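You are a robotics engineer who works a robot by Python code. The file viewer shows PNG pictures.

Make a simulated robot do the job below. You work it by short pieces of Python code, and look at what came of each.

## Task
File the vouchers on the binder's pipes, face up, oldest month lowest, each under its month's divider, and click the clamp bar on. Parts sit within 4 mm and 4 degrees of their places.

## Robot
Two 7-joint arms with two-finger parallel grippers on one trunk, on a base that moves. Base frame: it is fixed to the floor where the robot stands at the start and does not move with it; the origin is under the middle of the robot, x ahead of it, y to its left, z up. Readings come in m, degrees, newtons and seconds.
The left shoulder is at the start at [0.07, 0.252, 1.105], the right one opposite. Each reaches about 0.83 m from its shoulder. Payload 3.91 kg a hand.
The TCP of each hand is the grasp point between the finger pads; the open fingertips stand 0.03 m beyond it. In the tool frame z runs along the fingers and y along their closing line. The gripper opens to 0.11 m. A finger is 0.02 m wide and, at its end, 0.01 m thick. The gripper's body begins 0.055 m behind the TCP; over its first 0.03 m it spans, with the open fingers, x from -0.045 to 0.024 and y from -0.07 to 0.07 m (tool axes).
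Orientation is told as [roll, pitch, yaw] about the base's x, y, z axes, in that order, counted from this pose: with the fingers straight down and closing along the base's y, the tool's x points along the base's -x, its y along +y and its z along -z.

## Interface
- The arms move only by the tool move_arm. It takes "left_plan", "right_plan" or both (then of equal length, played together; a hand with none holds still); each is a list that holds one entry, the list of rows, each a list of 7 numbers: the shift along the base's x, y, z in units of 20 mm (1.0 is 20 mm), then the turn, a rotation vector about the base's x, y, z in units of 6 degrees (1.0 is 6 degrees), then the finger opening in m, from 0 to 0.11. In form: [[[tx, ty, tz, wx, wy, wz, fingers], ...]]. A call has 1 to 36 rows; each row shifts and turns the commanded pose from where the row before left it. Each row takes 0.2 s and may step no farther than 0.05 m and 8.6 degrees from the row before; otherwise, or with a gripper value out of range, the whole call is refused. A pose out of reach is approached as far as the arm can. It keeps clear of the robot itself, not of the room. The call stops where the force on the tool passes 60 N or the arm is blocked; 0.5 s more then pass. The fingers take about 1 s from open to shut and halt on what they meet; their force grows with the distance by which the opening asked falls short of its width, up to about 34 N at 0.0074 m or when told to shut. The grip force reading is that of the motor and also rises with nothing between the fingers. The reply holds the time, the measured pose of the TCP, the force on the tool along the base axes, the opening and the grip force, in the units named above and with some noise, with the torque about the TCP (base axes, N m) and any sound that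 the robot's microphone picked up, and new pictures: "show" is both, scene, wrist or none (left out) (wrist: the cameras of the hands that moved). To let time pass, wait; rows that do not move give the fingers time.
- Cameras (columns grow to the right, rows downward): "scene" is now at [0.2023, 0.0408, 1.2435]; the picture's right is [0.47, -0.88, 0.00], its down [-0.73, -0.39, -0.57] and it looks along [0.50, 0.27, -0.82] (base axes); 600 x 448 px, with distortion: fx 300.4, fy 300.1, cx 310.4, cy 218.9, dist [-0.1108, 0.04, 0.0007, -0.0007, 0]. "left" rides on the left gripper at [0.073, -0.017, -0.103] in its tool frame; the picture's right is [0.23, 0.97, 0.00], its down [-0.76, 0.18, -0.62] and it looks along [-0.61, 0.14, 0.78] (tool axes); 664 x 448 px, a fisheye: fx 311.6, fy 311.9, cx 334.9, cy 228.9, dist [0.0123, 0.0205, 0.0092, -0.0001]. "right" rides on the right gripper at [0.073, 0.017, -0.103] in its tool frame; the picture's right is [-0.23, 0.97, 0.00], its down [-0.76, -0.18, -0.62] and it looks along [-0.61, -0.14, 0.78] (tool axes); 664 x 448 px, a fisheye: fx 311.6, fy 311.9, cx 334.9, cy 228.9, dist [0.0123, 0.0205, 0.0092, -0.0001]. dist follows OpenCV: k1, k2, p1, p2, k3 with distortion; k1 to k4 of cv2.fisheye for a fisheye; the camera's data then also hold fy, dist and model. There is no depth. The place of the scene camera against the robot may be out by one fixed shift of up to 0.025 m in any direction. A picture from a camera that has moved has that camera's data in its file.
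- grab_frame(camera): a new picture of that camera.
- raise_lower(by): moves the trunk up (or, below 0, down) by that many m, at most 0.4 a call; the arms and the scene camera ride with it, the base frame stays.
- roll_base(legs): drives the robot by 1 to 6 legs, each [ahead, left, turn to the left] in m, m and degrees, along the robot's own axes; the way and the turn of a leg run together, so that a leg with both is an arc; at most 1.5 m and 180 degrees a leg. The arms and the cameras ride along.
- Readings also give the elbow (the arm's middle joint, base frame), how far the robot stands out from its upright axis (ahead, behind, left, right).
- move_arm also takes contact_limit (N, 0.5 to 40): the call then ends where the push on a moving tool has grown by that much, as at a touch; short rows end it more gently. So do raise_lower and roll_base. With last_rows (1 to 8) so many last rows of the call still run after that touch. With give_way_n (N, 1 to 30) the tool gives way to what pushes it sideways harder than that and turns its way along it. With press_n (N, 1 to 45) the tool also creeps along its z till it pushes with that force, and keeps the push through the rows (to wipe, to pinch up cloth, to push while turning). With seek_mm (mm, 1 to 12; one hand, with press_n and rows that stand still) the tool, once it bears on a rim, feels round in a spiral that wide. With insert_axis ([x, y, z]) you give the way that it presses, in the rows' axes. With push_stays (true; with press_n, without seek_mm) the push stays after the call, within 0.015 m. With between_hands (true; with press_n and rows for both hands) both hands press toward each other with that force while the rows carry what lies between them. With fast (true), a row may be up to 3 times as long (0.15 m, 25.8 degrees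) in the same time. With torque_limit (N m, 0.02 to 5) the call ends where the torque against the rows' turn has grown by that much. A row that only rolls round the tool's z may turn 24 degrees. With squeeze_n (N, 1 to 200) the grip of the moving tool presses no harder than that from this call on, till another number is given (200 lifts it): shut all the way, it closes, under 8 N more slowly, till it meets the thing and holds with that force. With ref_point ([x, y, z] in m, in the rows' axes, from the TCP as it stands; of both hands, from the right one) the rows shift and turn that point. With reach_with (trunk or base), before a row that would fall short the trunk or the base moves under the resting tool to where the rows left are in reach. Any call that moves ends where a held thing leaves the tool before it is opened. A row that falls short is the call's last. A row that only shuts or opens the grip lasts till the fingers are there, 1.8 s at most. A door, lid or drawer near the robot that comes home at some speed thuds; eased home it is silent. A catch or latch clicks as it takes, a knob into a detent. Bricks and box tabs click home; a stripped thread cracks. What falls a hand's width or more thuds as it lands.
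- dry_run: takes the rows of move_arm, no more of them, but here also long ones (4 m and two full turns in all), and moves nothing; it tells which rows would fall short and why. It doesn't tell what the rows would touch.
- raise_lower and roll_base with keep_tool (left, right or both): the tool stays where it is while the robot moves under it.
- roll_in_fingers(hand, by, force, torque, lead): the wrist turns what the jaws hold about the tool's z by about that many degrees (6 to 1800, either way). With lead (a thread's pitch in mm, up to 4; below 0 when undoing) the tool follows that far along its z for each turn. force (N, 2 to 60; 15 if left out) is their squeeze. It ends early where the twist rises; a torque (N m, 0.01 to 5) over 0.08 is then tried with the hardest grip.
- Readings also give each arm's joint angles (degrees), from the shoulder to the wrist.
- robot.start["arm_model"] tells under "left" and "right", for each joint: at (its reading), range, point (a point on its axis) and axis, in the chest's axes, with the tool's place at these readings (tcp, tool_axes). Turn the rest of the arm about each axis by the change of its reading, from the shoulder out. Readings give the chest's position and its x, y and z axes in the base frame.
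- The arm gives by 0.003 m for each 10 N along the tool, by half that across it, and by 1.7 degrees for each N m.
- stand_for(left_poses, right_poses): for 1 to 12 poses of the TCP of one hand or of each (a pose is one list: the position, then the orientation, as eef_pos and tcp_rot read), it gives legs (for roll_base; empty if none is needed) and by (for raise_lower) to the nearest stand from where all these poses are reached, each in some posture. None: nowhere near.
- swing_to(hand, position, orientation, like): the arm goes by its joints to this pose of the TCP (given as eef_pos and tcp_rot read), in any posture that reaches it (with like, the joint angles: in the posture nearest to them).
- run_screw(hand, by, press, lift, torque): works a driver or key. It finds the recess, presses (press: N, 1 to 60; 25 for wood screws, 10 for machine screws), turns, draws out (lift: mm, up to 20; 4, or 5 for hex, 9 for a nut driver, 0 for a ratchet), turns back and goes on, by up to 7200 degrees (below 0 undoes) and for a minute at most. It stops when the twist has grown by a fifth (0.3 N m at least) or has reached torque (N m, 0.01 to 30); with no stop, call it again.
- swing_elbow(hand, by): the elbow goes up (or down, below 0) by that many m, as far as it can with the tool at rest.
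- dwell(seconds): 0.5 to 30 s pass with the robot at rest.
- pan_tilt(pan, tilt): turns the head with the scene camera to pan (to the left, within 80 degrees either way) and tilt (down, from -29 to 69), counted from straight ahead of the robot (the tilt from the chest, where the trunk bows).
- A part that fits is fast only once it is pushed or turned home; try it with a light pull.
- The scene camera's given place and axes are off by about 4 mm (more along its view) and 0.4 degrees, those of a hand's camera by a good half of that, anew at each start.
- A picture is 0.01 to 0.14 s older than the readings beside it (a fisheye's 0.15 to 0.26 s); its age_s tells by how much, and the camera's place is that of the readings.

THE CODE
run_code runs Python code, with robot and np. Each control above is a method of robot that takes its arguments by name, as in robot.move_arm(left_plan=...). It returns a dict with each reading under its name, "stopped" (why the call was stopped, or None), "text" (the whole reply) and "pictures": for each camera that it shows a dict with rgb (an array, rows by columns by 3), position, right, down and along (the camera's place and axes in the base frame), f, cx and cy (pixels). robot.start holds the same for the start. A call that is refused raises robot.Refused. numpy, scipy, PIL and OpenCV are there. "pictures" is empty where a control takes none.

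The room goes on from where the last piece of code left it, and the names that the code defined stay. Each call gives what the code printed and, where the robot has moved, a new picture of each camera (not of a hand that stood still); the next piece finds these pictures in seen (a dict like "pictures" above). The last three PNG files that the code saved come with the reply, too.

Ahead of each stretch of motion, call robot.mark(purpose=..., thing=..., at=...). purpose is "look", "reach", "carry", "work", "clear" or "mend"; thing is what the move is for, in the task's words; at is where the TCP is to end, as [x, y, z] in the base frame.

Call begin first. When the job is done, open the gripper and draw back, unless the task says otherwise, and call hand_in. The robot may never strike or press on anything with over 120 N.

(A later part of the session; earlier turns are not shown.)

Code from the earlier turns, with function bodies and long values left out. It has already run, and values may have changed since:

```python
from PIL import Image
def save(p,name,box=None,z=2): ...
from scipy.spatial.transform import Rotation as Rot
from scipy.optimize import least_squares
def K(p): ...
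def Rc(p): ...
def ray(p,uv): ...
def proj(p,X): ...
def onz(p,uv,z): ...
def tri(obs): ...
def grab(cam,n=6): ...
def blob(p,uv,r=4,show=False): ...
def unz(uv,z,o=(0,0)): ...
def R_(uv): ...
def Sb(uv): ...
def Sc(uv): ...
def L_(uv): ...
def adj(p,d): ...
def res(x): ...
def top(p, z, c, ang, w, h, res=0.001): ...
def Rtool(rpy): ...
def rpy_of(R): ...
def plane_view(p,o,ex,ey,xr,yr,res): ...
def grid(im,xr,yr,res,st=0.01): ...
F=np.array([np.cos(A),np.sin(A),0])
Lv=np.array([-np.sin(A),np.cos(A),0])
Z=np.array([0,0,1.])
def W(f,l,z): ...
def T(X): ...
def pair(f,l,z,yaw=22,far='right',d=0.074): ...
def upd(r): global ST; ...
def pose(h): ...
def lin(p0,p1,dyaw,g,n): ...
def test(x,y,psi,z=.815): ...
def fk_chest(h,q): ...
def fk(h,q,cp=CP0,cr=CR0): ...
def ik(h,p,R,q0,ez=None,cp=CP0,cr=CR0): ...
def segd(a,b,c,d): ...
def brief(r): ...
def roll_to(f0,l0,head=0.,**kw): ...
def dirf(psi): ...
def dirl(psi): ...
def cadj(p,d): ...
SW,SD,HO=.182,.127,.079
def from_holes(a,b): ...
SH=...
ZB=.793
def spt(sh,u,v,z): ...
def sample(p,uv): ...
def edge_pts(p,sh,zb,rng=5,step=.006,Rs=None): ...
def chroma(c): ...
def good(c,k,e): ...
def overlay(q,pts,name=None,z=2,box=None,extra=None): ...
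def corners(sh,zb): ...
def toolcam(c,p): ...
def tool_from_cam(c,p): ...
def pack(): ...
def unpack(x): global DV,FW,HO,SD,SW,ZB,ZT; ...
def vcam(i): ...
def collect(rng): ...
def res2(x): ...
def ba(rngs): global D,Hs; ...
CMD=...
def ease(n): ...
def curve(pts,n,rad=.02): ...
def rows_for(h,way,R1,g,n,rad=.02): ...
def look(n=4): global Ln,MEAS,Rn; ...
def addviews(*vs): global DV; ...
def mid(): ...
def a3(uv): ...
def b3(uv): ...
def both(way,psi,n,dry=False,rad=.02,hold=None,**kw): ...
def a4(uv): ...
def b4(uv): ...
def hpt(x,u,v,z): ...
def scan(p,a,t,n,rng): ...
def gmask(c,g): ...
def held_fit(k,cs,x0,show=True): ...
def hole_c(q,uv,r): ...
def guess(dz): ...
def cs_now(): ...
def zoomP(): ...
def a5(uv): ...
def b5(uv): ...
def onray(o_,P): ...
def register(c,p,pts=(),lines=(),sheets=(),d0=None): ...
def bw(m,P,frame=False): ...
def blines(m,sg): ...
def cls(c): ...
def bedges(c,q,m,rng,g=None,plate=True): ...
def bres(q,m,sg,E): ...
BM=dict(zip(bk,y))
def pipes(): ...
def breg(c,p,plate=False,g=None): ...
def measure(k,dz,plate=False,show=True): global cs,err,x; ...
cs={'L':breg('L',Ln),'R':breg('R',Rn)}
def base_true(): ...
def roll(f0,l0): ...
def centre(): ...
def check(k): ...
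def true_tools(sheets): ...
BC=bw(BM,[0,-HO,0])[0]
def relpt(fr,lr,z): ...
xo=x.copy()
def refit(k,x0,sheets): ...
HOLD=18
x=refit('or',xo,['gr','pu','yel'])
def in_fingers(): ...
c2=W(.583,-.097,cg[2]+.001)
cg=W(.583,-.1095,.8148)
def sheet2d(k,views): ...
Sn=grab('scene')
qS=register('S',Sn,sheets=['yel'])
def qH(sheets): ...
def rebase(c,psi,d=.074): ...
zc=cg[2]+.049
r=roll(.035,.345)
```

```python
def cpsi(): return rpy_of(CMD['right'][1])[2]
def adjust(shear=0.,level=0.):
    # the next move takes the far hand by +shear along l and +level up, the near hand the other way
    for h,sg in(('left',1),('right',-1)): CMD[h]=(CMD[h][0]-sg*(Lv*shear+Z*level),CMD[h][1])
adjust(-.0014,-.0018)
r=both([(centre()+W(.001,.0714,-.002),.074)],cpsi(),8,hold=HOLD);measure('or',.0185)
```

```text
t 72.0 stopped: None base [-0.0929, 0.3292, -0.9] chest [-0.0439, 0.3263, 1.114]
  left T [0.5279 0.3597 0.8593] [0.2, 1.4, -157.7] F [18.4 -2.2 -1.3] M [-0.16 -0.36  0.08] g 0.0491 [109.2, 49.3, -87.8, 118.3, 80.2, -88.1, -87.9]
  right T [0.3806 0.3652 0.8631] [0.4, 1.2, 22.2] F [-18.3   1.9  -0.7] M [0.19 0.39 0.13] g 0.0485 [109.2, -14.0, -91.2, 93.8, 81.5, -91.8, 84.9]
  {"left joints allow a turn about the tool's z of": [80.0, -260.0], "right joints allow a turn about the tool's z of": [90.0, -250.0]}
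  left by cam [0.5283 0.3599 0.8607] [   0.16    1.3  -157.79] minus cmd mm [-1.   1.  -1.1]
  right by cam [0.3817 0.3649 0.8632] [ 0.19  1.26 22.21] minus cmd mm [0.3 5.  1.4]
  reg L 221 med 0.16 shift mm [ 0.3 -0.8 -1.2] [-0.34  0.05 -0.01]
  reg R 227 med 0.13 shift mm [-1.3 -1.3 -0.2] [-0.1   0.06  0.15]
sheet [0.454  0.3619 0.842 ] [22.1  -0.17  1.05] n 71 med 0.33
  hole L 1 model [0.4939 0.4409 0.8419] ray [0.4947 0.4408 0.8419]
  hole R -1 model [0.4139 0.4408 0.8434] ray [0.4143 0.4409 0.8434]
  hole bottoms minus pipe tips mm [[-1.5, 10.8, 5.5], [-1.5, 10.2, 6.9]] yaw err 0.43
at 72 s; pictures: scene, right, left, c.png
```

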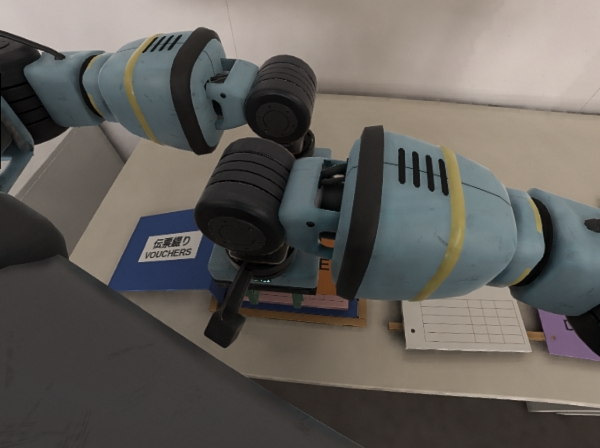

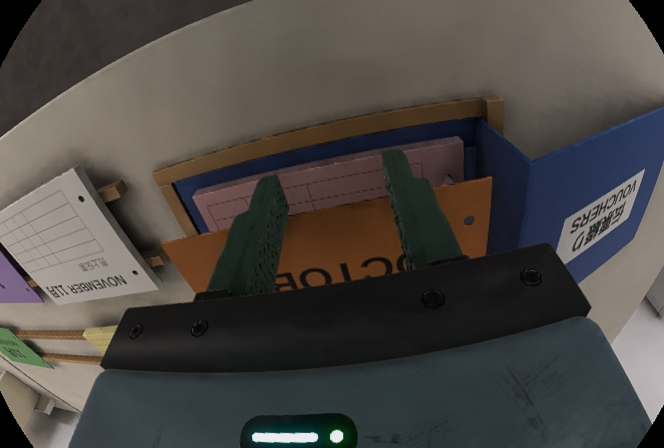

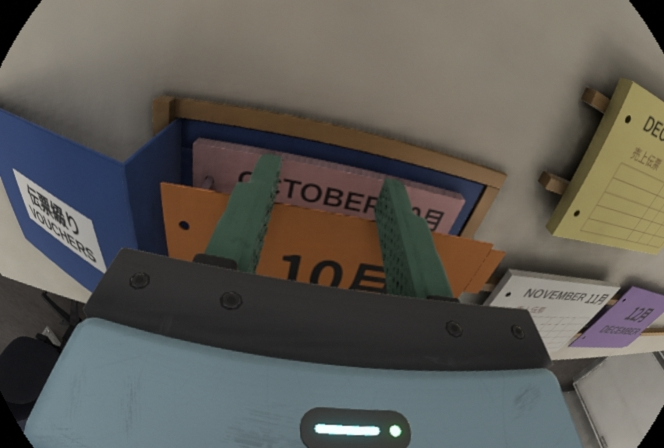

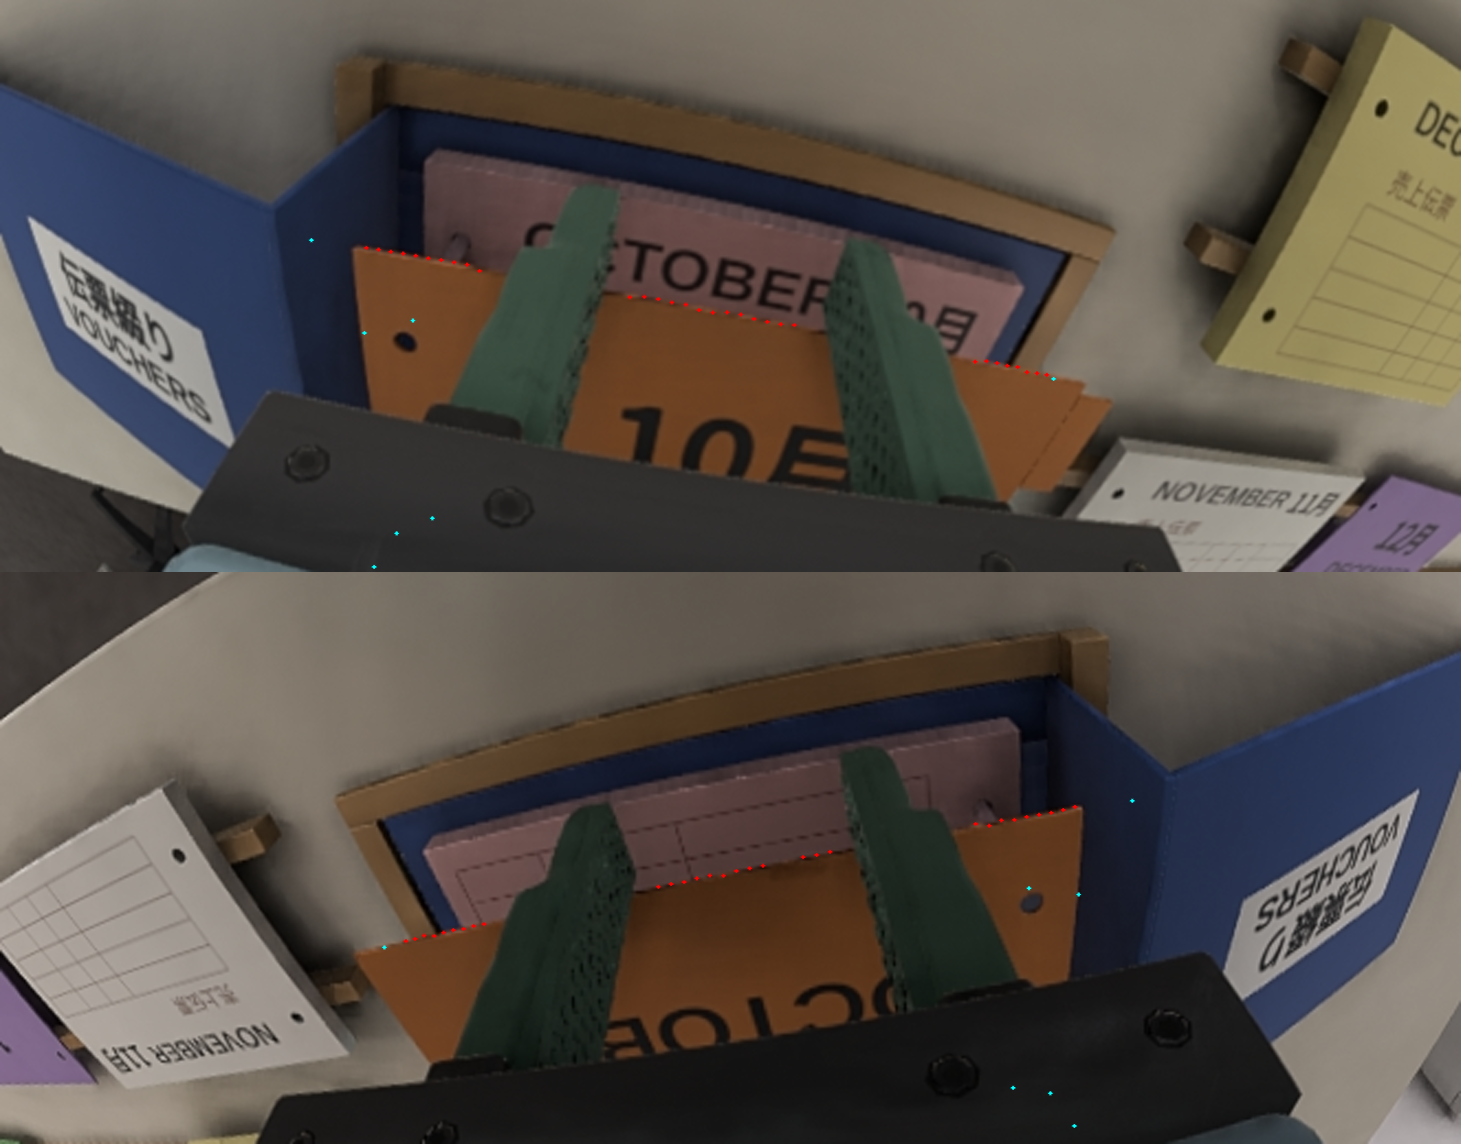

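```python
OFF=-.0115
def guess(dz):
    m=(MEAS['left'][0]+MEAS['right'][0])/2;return np.r_[m-Z*dz+Lv*OFF,rpy_of(MEAS['right'][1])[2],0,0]
measure('or',.0185)
def holezoom():
    ims=[]
    for c,sg in(('L',1),('R',-1)):
        P=hpt(x,[sg*.04],[HO],[0])[0];u=proj(cs[c],P)[0].astype(int);pp=pipes()[1 if sg>0 else 3]
        q=dict(cs[c]);q['rgb']=np.clip(q['rgb']*1.6,0,255).astype(np.uint8)
        ims.append(overlay(q,proj(q,[np.r_[pp[:2],P[2]]]),None,10,(u[0]-35,u[1]-45,u[0]+35,u[1]+25),proj(q,pp)))
    Image.fromarray(np.hstack(ims)).save('b.png')
holezoom()
```

```text
left by cam [0.5283 0.3599 0.8607] [   0.16    1.3  -157.79] minus cmd mm [-1.   1.  -1.1]
  right by cam [0.3817 0.3649 0.8632] [ 0.19  1.26 22.21] minus cmd mm [0.3 5.  1.4]
  reg L 221 med 0.17 shift mm [ 0.3 -0.8 -1.2] [-0.34  0.05 -0.  ]
  reg R 227 med 0.14 shift mm [-1.3 -1.3 -0.2] [-0.1   0.06  0.15]
sheet [0.4549 0.3502 0.8422] [22.25 -0.18 -0.15] n 123 med 0.39
  hole L 1 model [0.4945 0.4293 0.8429] ray [0.4944 0.4294 0.8429]
  hole R -1 model [0.4145 0.429  0.8427] ray [0.4144 0.4288 0.8427]
  hole bottoms minus pipe tips mm [[-0.9, -0.8, 6.4], [-0.9, -1.6, 6.2]] yaw err 0.58
at 72 s; pictures: c.png, b.png
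```

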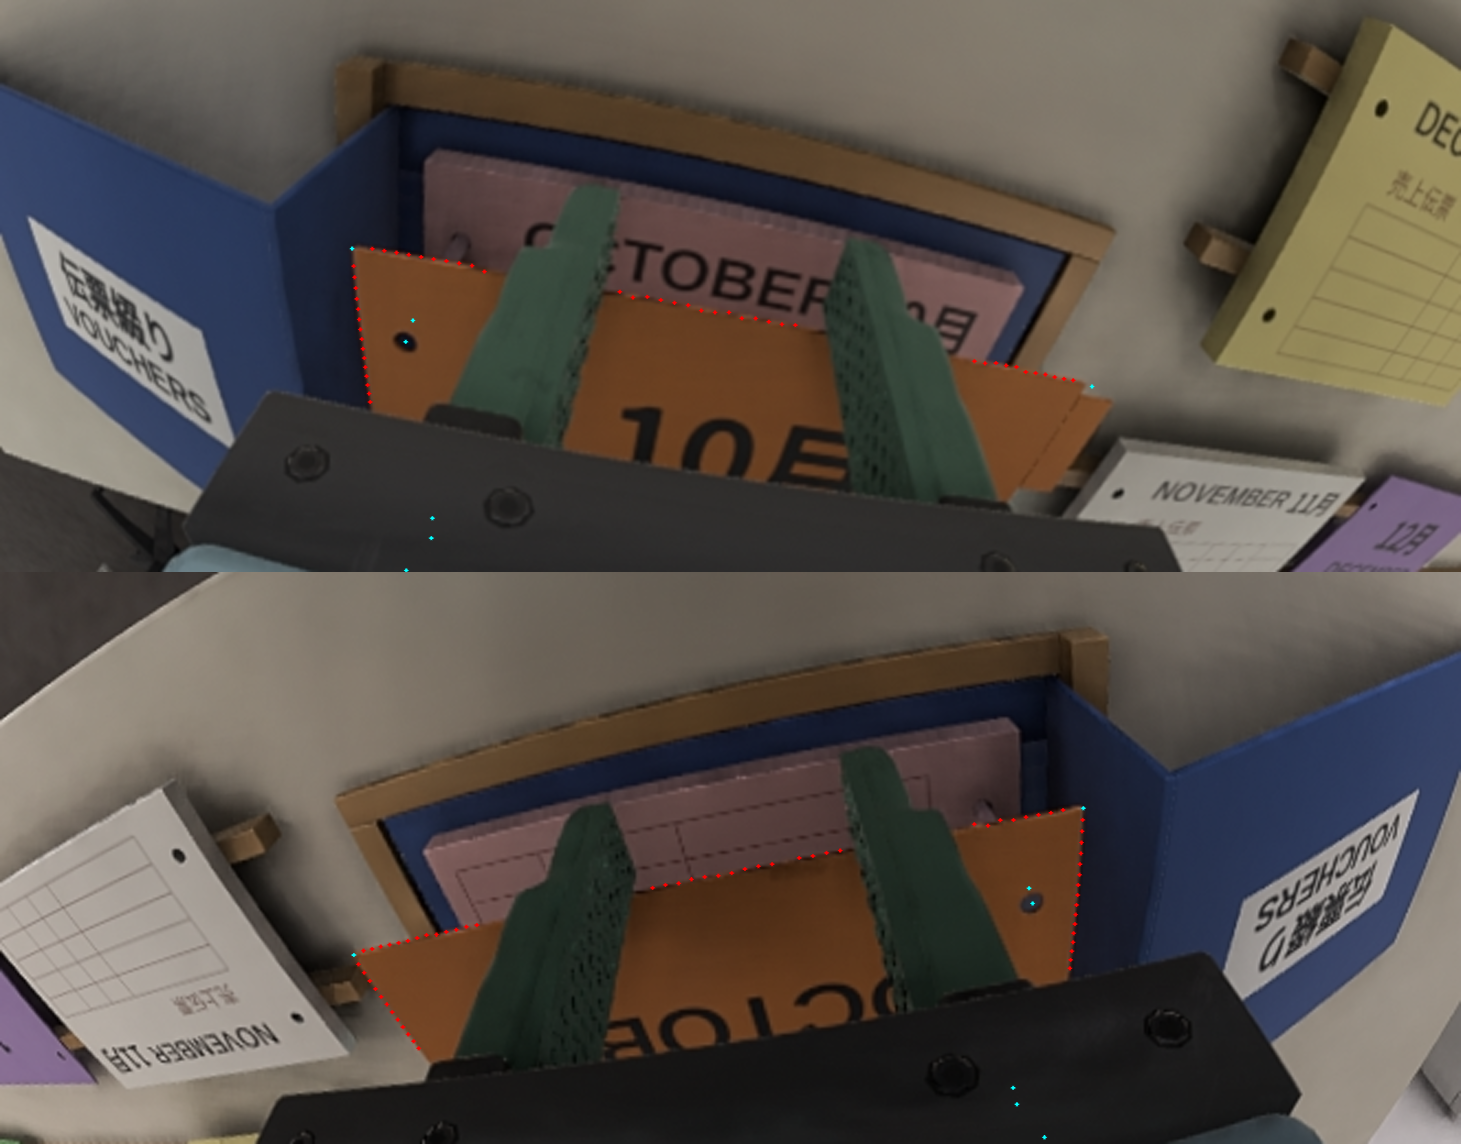

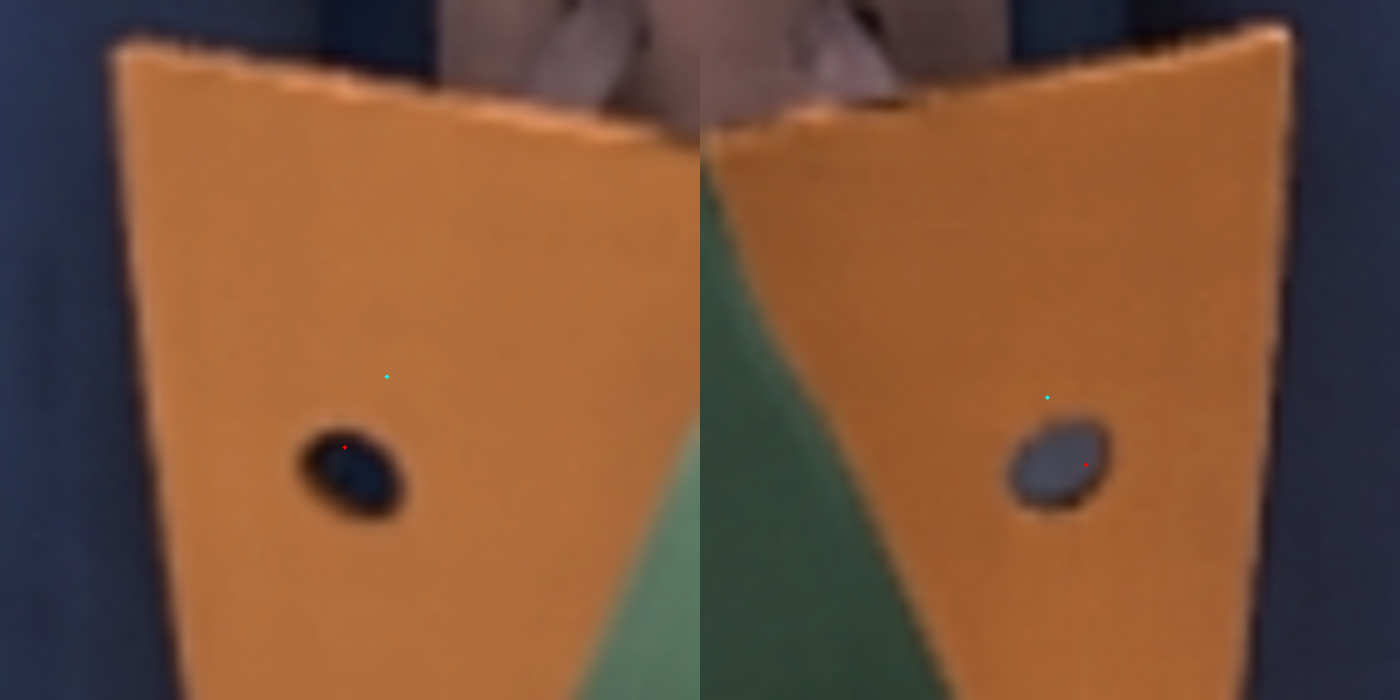

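```python
adjust(-.0006,0);c1=centre()+W(.0003,.0008,-.002)
r=both([(c1,.074),(c1-Z*.006,.074)],cpsi(),5,hold=HOLD,rad=.001);measure('or',.0185);holezoom()
```

```text
t 73.5 stopped: None base [-0.0929, 0.3291, -0.9] chest [-0.0439, 0.3264, 1.114]
  left T [0.5295 0.3607 0.8504] [0.1, 1.4, -157.9] F [16.7 -1.6 -0.2] M [-0.04 -0.34  0.01] g 0.0491 [108.4, 49.2, -88.2, 118.0, 79.2, -87.4, -88.3]
  right T [0.3818 0.3666 0.8559] [0.4, 1.2, 21.8] F [-18.1   1.8   0. ] M [0.04 0.37 0.11] g 0.0485 [108.5, -14.2, -91.9, 93.3, 80.7, -91.3, 84.9]
  {"left joints allow a turn about the tool's z of": [80.0, -260.0], "right joints allow a turn about the tool's z of": [90.0, -250.0]}
  left by cam [0.5277 0.36   0.8526] [   0.22    1.31 -158.01] minus cmd mm [-1.9  0.3 -1.2]
  right by cam [0.3813 0.364  0.8564] [ 0.31  1.13 21.85] minus cmd mm [-0.3  3.3  2.6]
  reg L 212 med 0.17 shift mm [ 1.7 -1.1 -0.8] [-0.28 -0.06 -0.01]
  reg R 223 med 0.12 shift mm [ 0.   1.3 -0.5] [-0.07  0.01  0.03]
sheet [0.4554 0.3511 0.8346] [21.82 -0.07  0.64] n 127 med 0.32
  hole L 1 model [0.4956 0.4299 0.8349] ray [0.4954 0.4297 0.8349]
  hole R -1 model [0.4156 0.4301 0.8358] ray [0.4156 0.4301 0.8358]
  hole bottoms minus pipe tips mm [[0.2, -0.3, -1.6], [0.2, -0.5, -0.7]] yaw err 0.15
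at 73 s; pictures: scene, right, left, c.png, b.png
```

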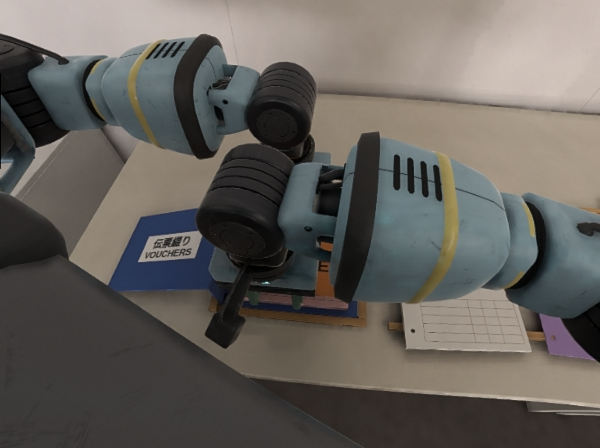

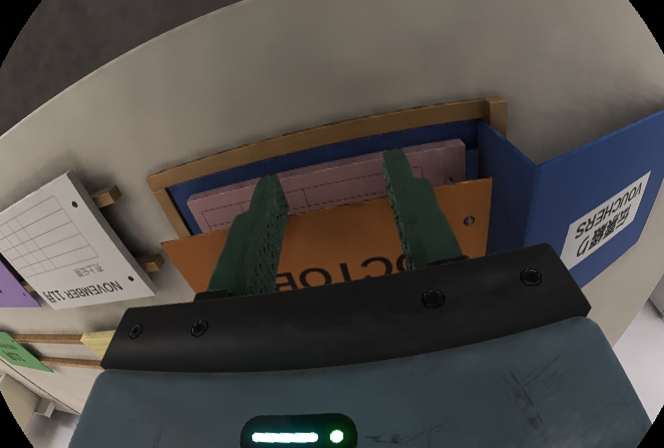

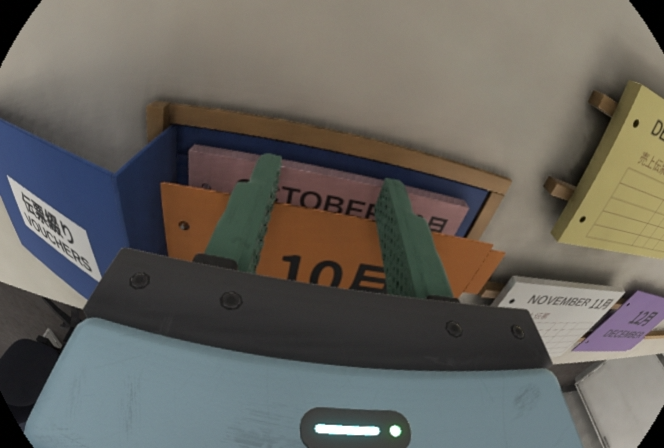

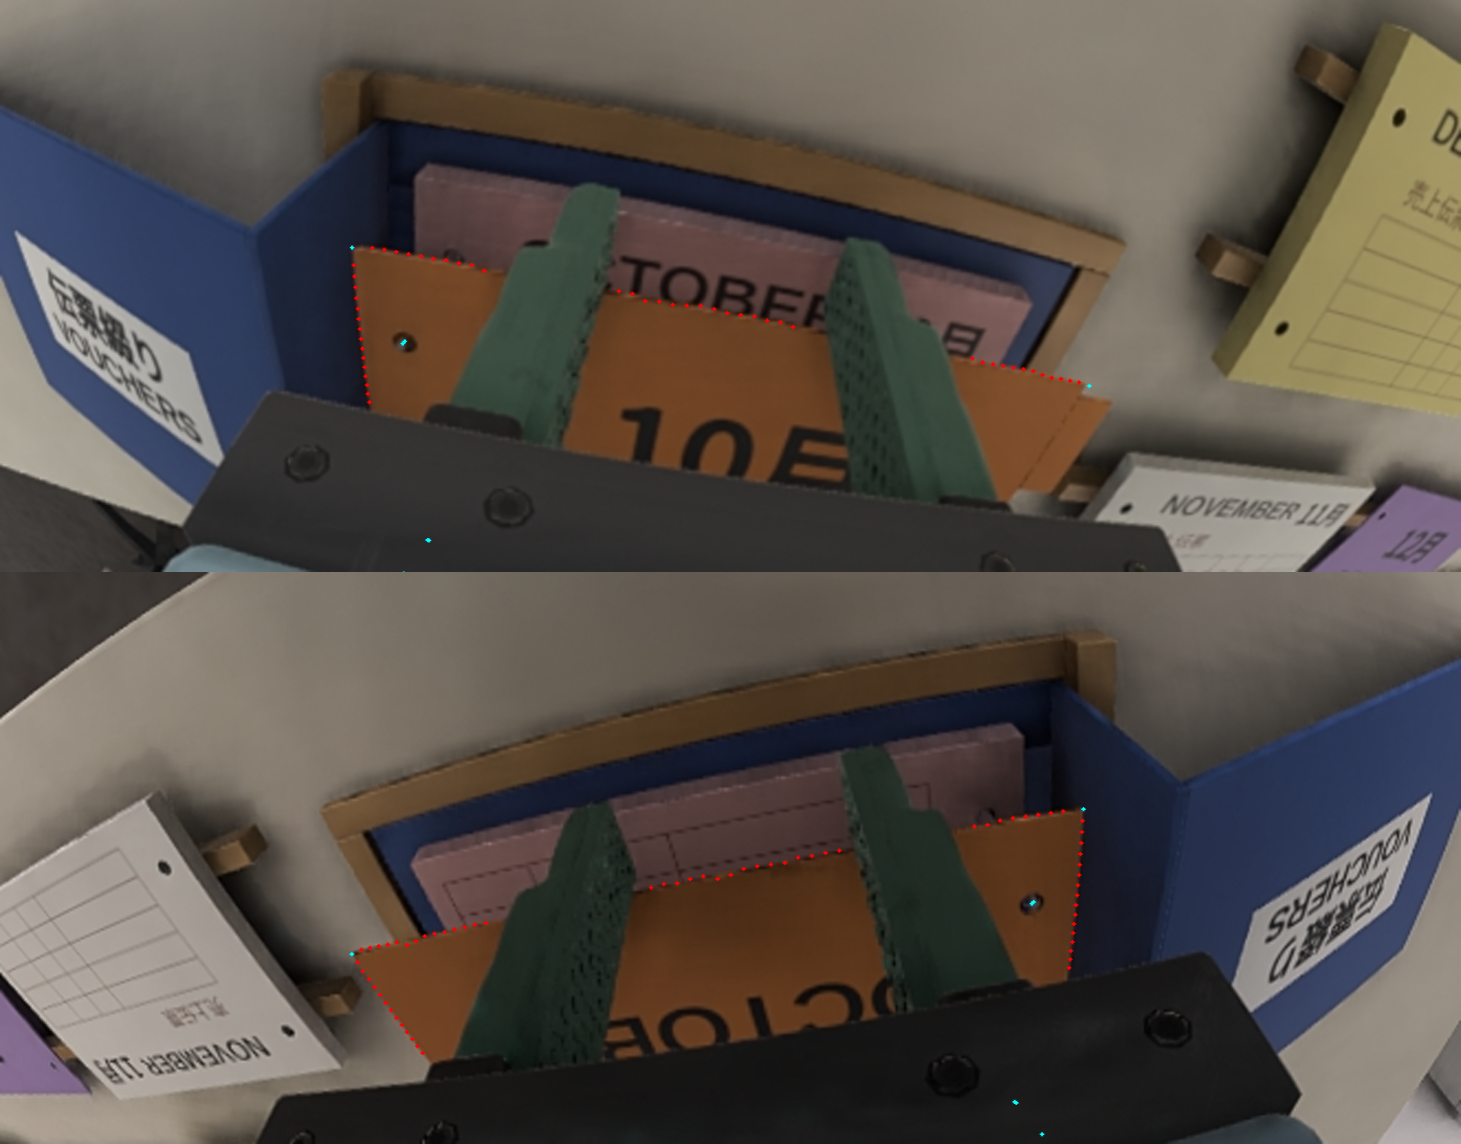

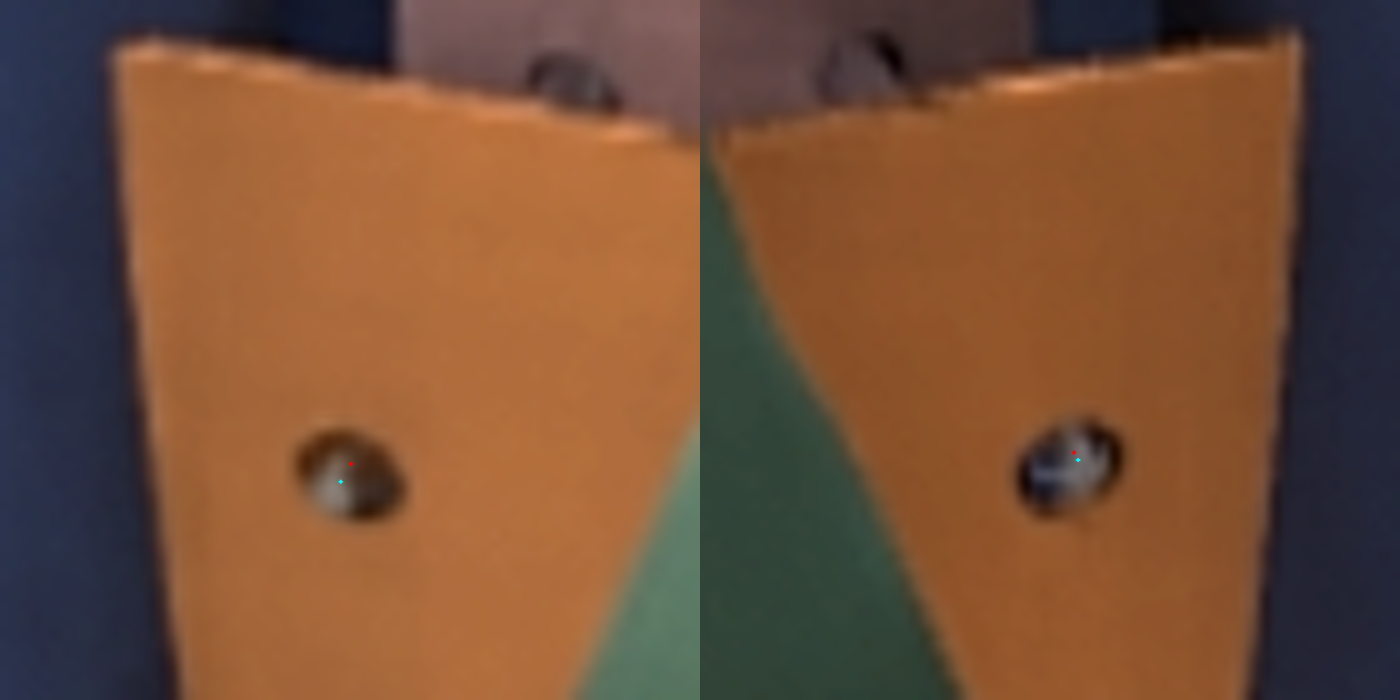

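```python
r=both([(centre()-Z*.026,.074)],cpsi(),6,hold=HOLD)
net=np.array(r['left_contact_force'])+r['right_contact_force'];print('net',T(net));assert np.linalg.norm(net)<10
robot.mark(purpose='clear',thing='October divider',at=list(map(float,centre()+F*.08)))
r=both([(centre(),.086)],cpsi(),4)
def seated(k,z):
    global cs,x
    look(4);cs={'L':breg('L',Ln),'R':breg('R',Rn)};x,_=held_fit(k,cs,np.r_[bw(BM,[0,-HO,z])[0],BM['psi'],0,0])
seated('or',.795)
```

```text
t 75.0 stopped: None base [-0.0929, 0.3291, -0.9] chest [-0.0439, 0.3264, 1.114]
  left T [0.5286 0.36   0.8249] [0.0, 1.3, -157.8] F [18.6 -2.5 -1. ] M [-0.17 -0.32  0.05] g 0.0491 [105.6, 48.8, -89.5, 116.9, 76.0, -85.2, -88.5]
  right T [0.3801 0.3664 0.8308] [0.2, 1.2, 22.0] F [-18.    1.9  -0.6] M [0.17 0.35 0.1 ] g 0.0485 [106.2, -14.1, -94.4, 92.4, 78.4, -89.3, 84.2]
  {"left joints allow a turn about the tool's z of": [80.0, -260.0], "right joints allow a turn about the tool's z of": [90.0, -250.0]}
net [ 0.62936511 -0.57784043 -1.6       ]
t 76.3 stopped: None base [-0.0929, 0.3291, -0.9] chest [-0.044, 0.3263, 1.114]
  left T [0.5321 0.3601 0.8244] [-0.3, 0.1, -158.4] F [-0.3  0.7 -0.1] M [-0.   -0.01  0.  ] g 0.0482 [105.6, 48.5, -89.3, 115.0, 77.4, -85.4, -90.5]
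  right T [0.3775 0.364  0.8305] [-0.1, 0.0, 21.4] F [ 0.4 -0.1  0.5] M [ 0.01 -0.02 -0.02] g 0.0477 [106.2, -13.7, -94.8, 94.3, 77.1, -89.6, 86.4]
  {"left joints allow a turn about the tool's z of": [80.0, -270.0], "right joints allow a turn about the tool's z of": [90.0, -260.0]}
  left by cam [0.5333 0.3615 0.8258] [-1.4000e-01  3.0000e-02 -1.5835e+02] minus cmd mm [-8.3  1.9 -2. ]
  right by cam [0.3778 0.3629 0.8302] [-0.17  0.03 21.46] minus cmd mm [8.1 2.1 2.4]
  reg L 161 med 0.29 shift mm [-0.5 -2.  -1.4] [-0.12 -0.07 -0.11]
  reg R 150 med 0.2 shift mm [-1.3 -0.2 -0.5] [-0.05  0.13  0.18]
sheet [0.455  0.3517 0.796 ] [ 2.15e+01  2.00e-02 -9.40e-01] n 112 med 0.6
  hole L 1 model [0.4957 0.4303 0.7976] ray [0.4934 0.4312 0.7976]
at 76 s; pictures: scene, right, left, c.png
```

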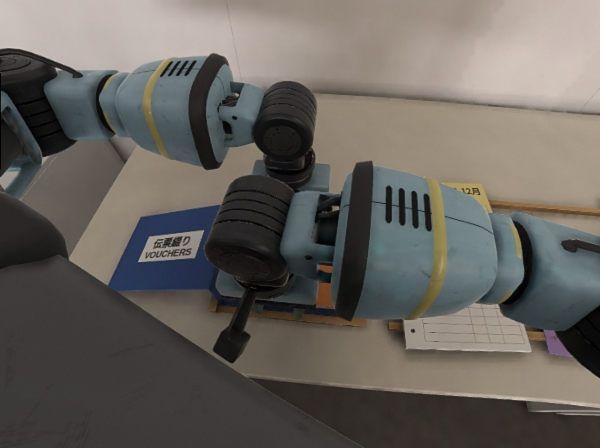

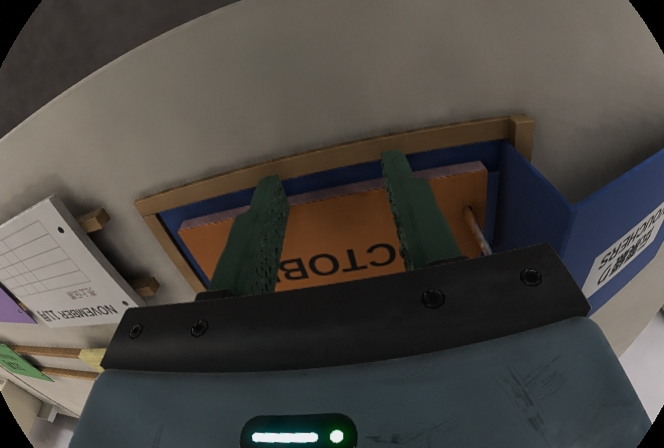

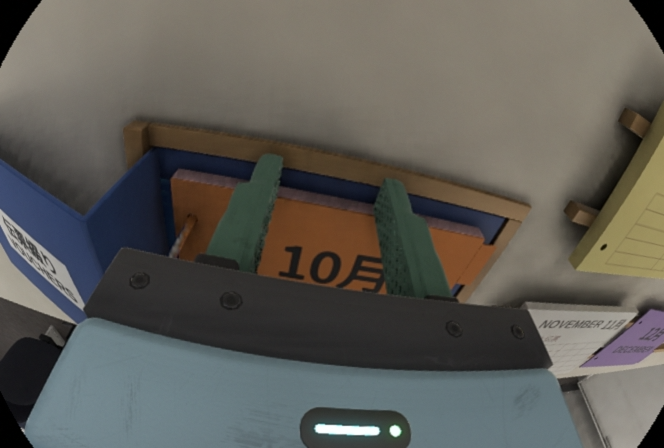

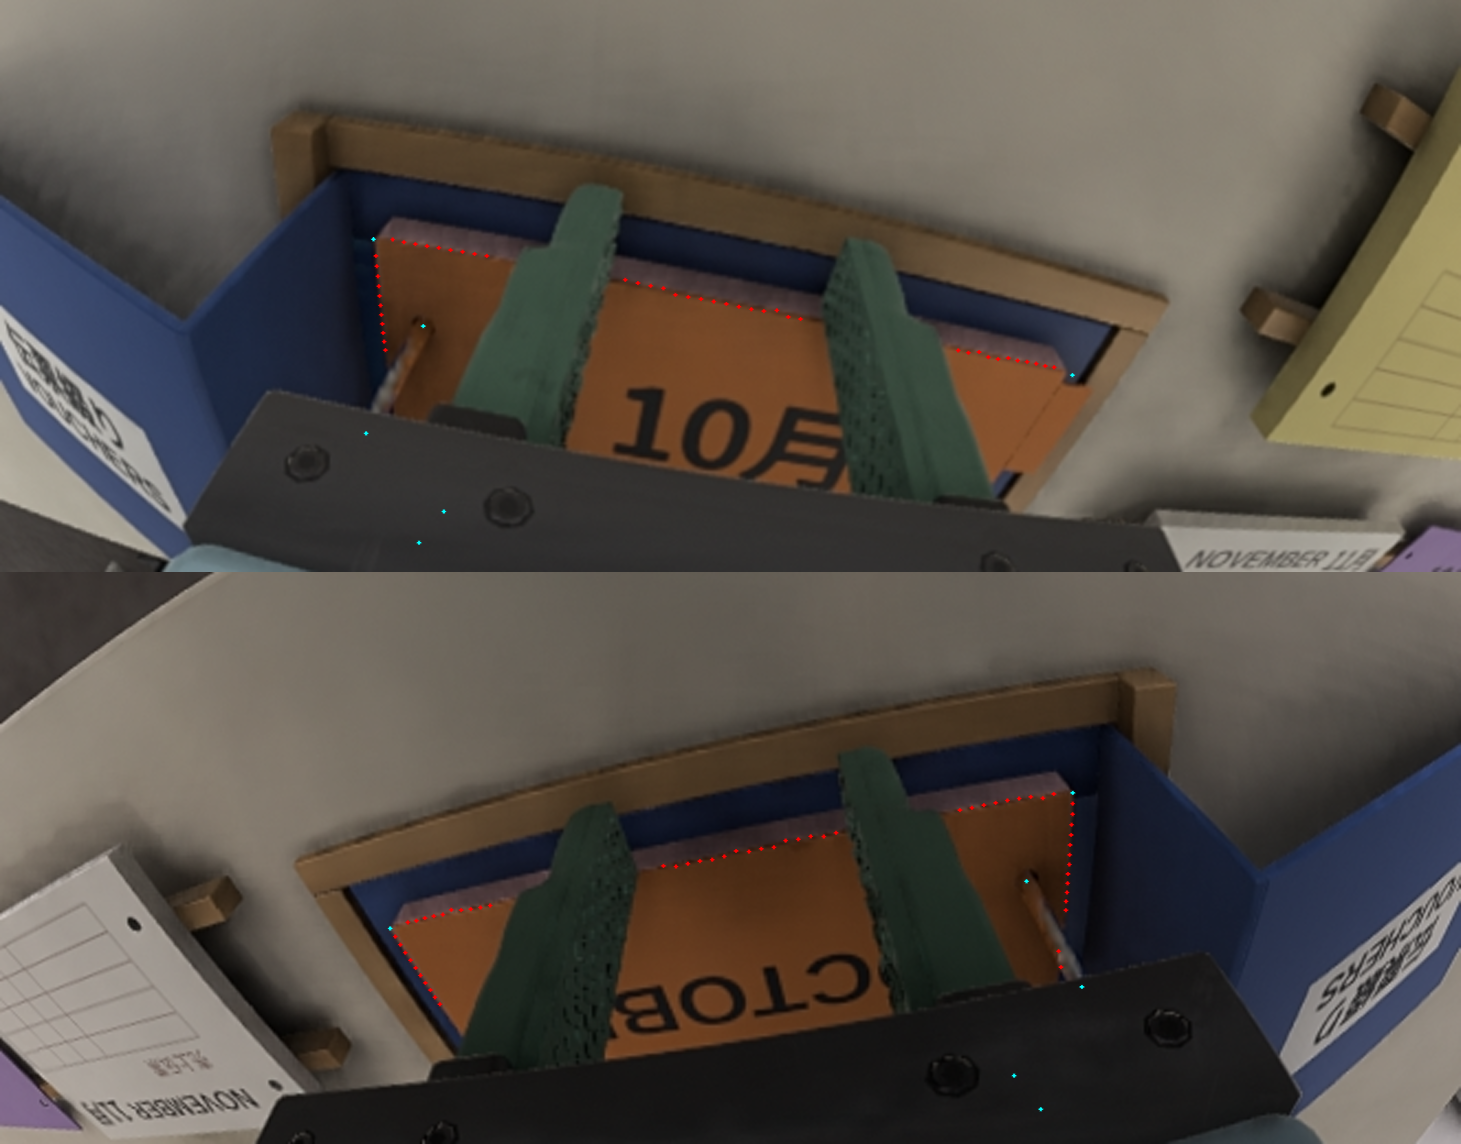

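```python
def sync():
    for h in CMD: CMD[h]=(MEAS[h][0].copy(),Rot.from_matrix([MEAS[h][1],CMD[h][1]]).mean().as_matrix())
sync();G=.06
sh=SH['wh'];cg=np.array([sh[0],sh[1],.8185])
way=[(np.r_[(centre()-Lv*.01)[:2],.852],.082),(cg+Z*.034,.083),(cg,.080)]
d=both(way,sh[2],13,dry=True);print(d);assert d.startswith('every')
robot.mark(purpose='reach',thing='November vouchers',at=list(map(float,cg+dirf(sh[2])*.074)))
r=both(way,sh[2],13);look(3);in_fingers()
```

```text
every row is in reach
t 79.3 stopped: None base [-0.0929, 0.3291, -0.9] chest [-0.0442, 0.3261, 1.1131]
  left T [0.4833 0.0904 0.8172] [-0.3, 0.4, -156.3] F [-0.2 -0.   0.4] M [ 0.02  0.02 -0.01] g 0.0603 [106.9, 1.2, -89.8, 74.5, 77.6, -86.9, -81.9]
  right T [0.3239 0.0886 0.8174] [-0.1, -0.2, 23.7] F [0.1 0.4 1.1] M [-0.03  0.01  0.02] g 0.0593 [106.5, 36.5, -95.5, 127.7, 73.4, -86.0, 67.7]
  {"left joints allow a turn about the tool's z of": [90.0, -270.0], "right joints allow a turn about the tool's z of": [110.0, -240.0]}
  left by cam [0.4834 0.0905 0.8174] [  -0.2     0.29 -156.27] minus cmd mm [-0.9 -3.  -1.1]
  right by cam [0.3234 0.0875 0.8165] [-0.09 -0.2  23.91] minus cmd mm [-0.9 -1.1 -2. ]
at 79 s; pictures: scene, right, left, a.png
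```

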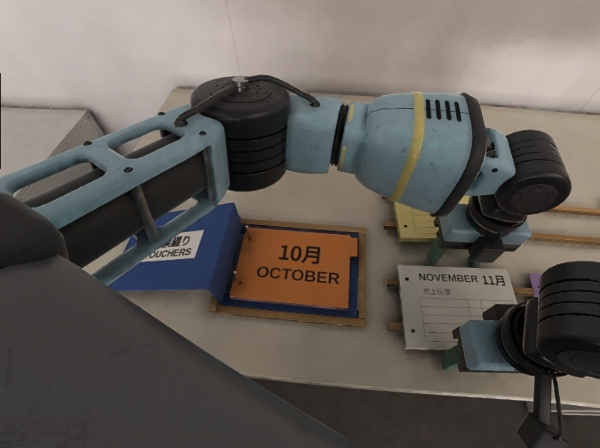

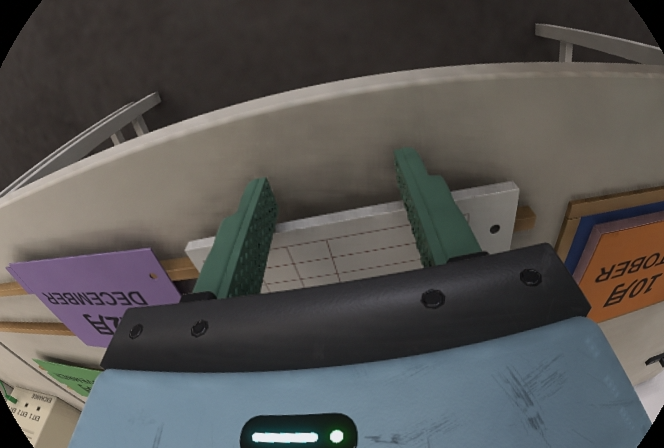

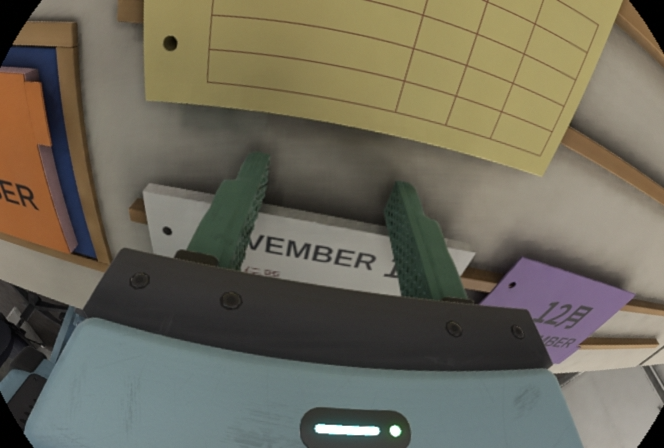

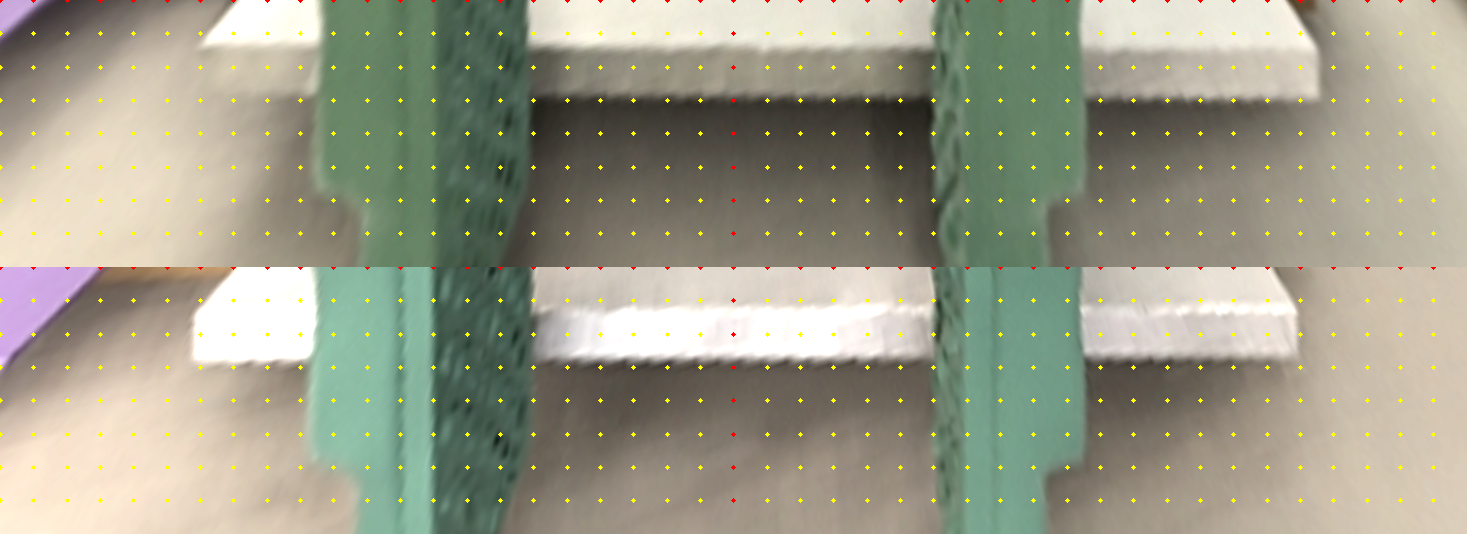

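```python
SH['wh'][3]=.008
adjust(.001,-.0004);cg=centre()+Z*.001
r=both([(cg,.076),(cg,.074)],sh[2],6,hold=HOLD);look(2)
assert abs(T(r['left_contact_force'])[0])>12
mm=(MEAS['left'][0]+MEAS['right'][0])/2;OFF=float((np.r_[sh[:2],0]-mm)@dirl(sh[2]));print('OFF',OFF)
robot.mark(purpose='carry',thing='November vouchers',at=list(map(float,BC+F*.074+Z*.827)))
zc=cg[2]+.049
tgt=BC+(cg-mm)*[1,1,0]-Lv*(OFF+.002)+Z*zc
r=both([(cg+Z*.049,.074),(tgt,.074)],BM['psi'],22,hold=HOLD,rad=.024);measure('wh',.023);holezoom()
```

```text
t 80.8 stopped: None base [-0.0929, 0.3291, -0.9] chest [-0.0441, 0.3261, 1.1131]
  left T [0.477  0.0916 0.8191] [-0.2, 1.6, -155.8] F [20.2 -0.1 -0.2] M [ 0.04 -0.38  0.01] g 0.0603 [107.0, 1.6, -90.1, 76.9, 76.3, -87.3, -79.2]
  right T [0.3305 0.0896 0.8173] [-0.1, 1.5, 24.3] F [-20.1  -0.6   0.2] M [-0.04  0.36  0.16] g 0.0593 [106.7, 35.2, -95.0, 125.1, 75.6, -86.7, 65.8]
  {"left joints allow a turn about the tool's z of": [90.0, -270.0], "right joints allow a turn about the tool's z of": [110.0, -240.0]}
  left by cam [0.4772 0.0931 0.8193] [  -0.19    1.5  -155.77] minus cmd mm [-1.1 -0.2 -0.2]
  right by cam [0.3313 0.0878 0.8175] [-0.05  1.47 24.24] minus cmd mm [ 1.  -0.9 -2. ]
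OFF 0.0005517520674475571
t 85.7 stopped: None base [-0.0929, 0.3291, -0.9] chest [-0.0441, 0.3261, 1.1131]
  left T [0.527  0.3481 0.8671] [0.0, 1.1, -157.8] F [18.2 -1.1  0.1] M [ 0.07 -0.31  0.02] g 0.0603 [106.1, 47.1, -82.3, 117.3, 79.8, -92.3, -87.6]
  right T [0.3801 0.3503 0.8667] [-0.2, 1.4, 22.2] F [-17.6   1.   -0.1] M [-0.    0.37  0.1 ] g 0.0593 [108.0, -11.7, -89.3, 96.2, 80.5, -94.4, 84.6]
  {"left joints allow a turn about the tool's z of": [80.0, -260.0], "right joints allow a turn about the tool's z of": [90.0, -250.0]}
  left by cam [0.525  0.3487 0.8689] [ 1.0000e-02  1.0400e+00 -1.5782e+02] minus cmd mm [-4.  -0.3  0.4]
  right by cam [0.3803 0.3504 0.8673] [-0.1   1.35 22.26] minus cmd mm [-0.7  0.5 -1.2]
  reg L 221 med 0.19 shift mm [ 3.6 -0.8 -1.8] [-0.37 -0.06  0.01]
  reg R 223 med 0.14 shift mm [-0.5 -1.5 -0.3] [-0.11 -0.08  0.19]
sheet [0.4543 0.3502 0.8435] [22.1  -0.13 -0.21] n 104 med 0.15
  hole L 1 model [0.4941 0.4293 0.8515] ray [0.4942 0.4292 0.8515]
  hole R -1 model [0.4141 0.4291 0.8512] ray [0.414  0.429  0.8512]
  hole bottoms minus pipe tips mm [[-1.2, -0.9, 7.9], [-1.2, -1.5, 7.6]] yaw err 0.43
at 86 s; pictures: scene, right, left, c.png, b.png
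```

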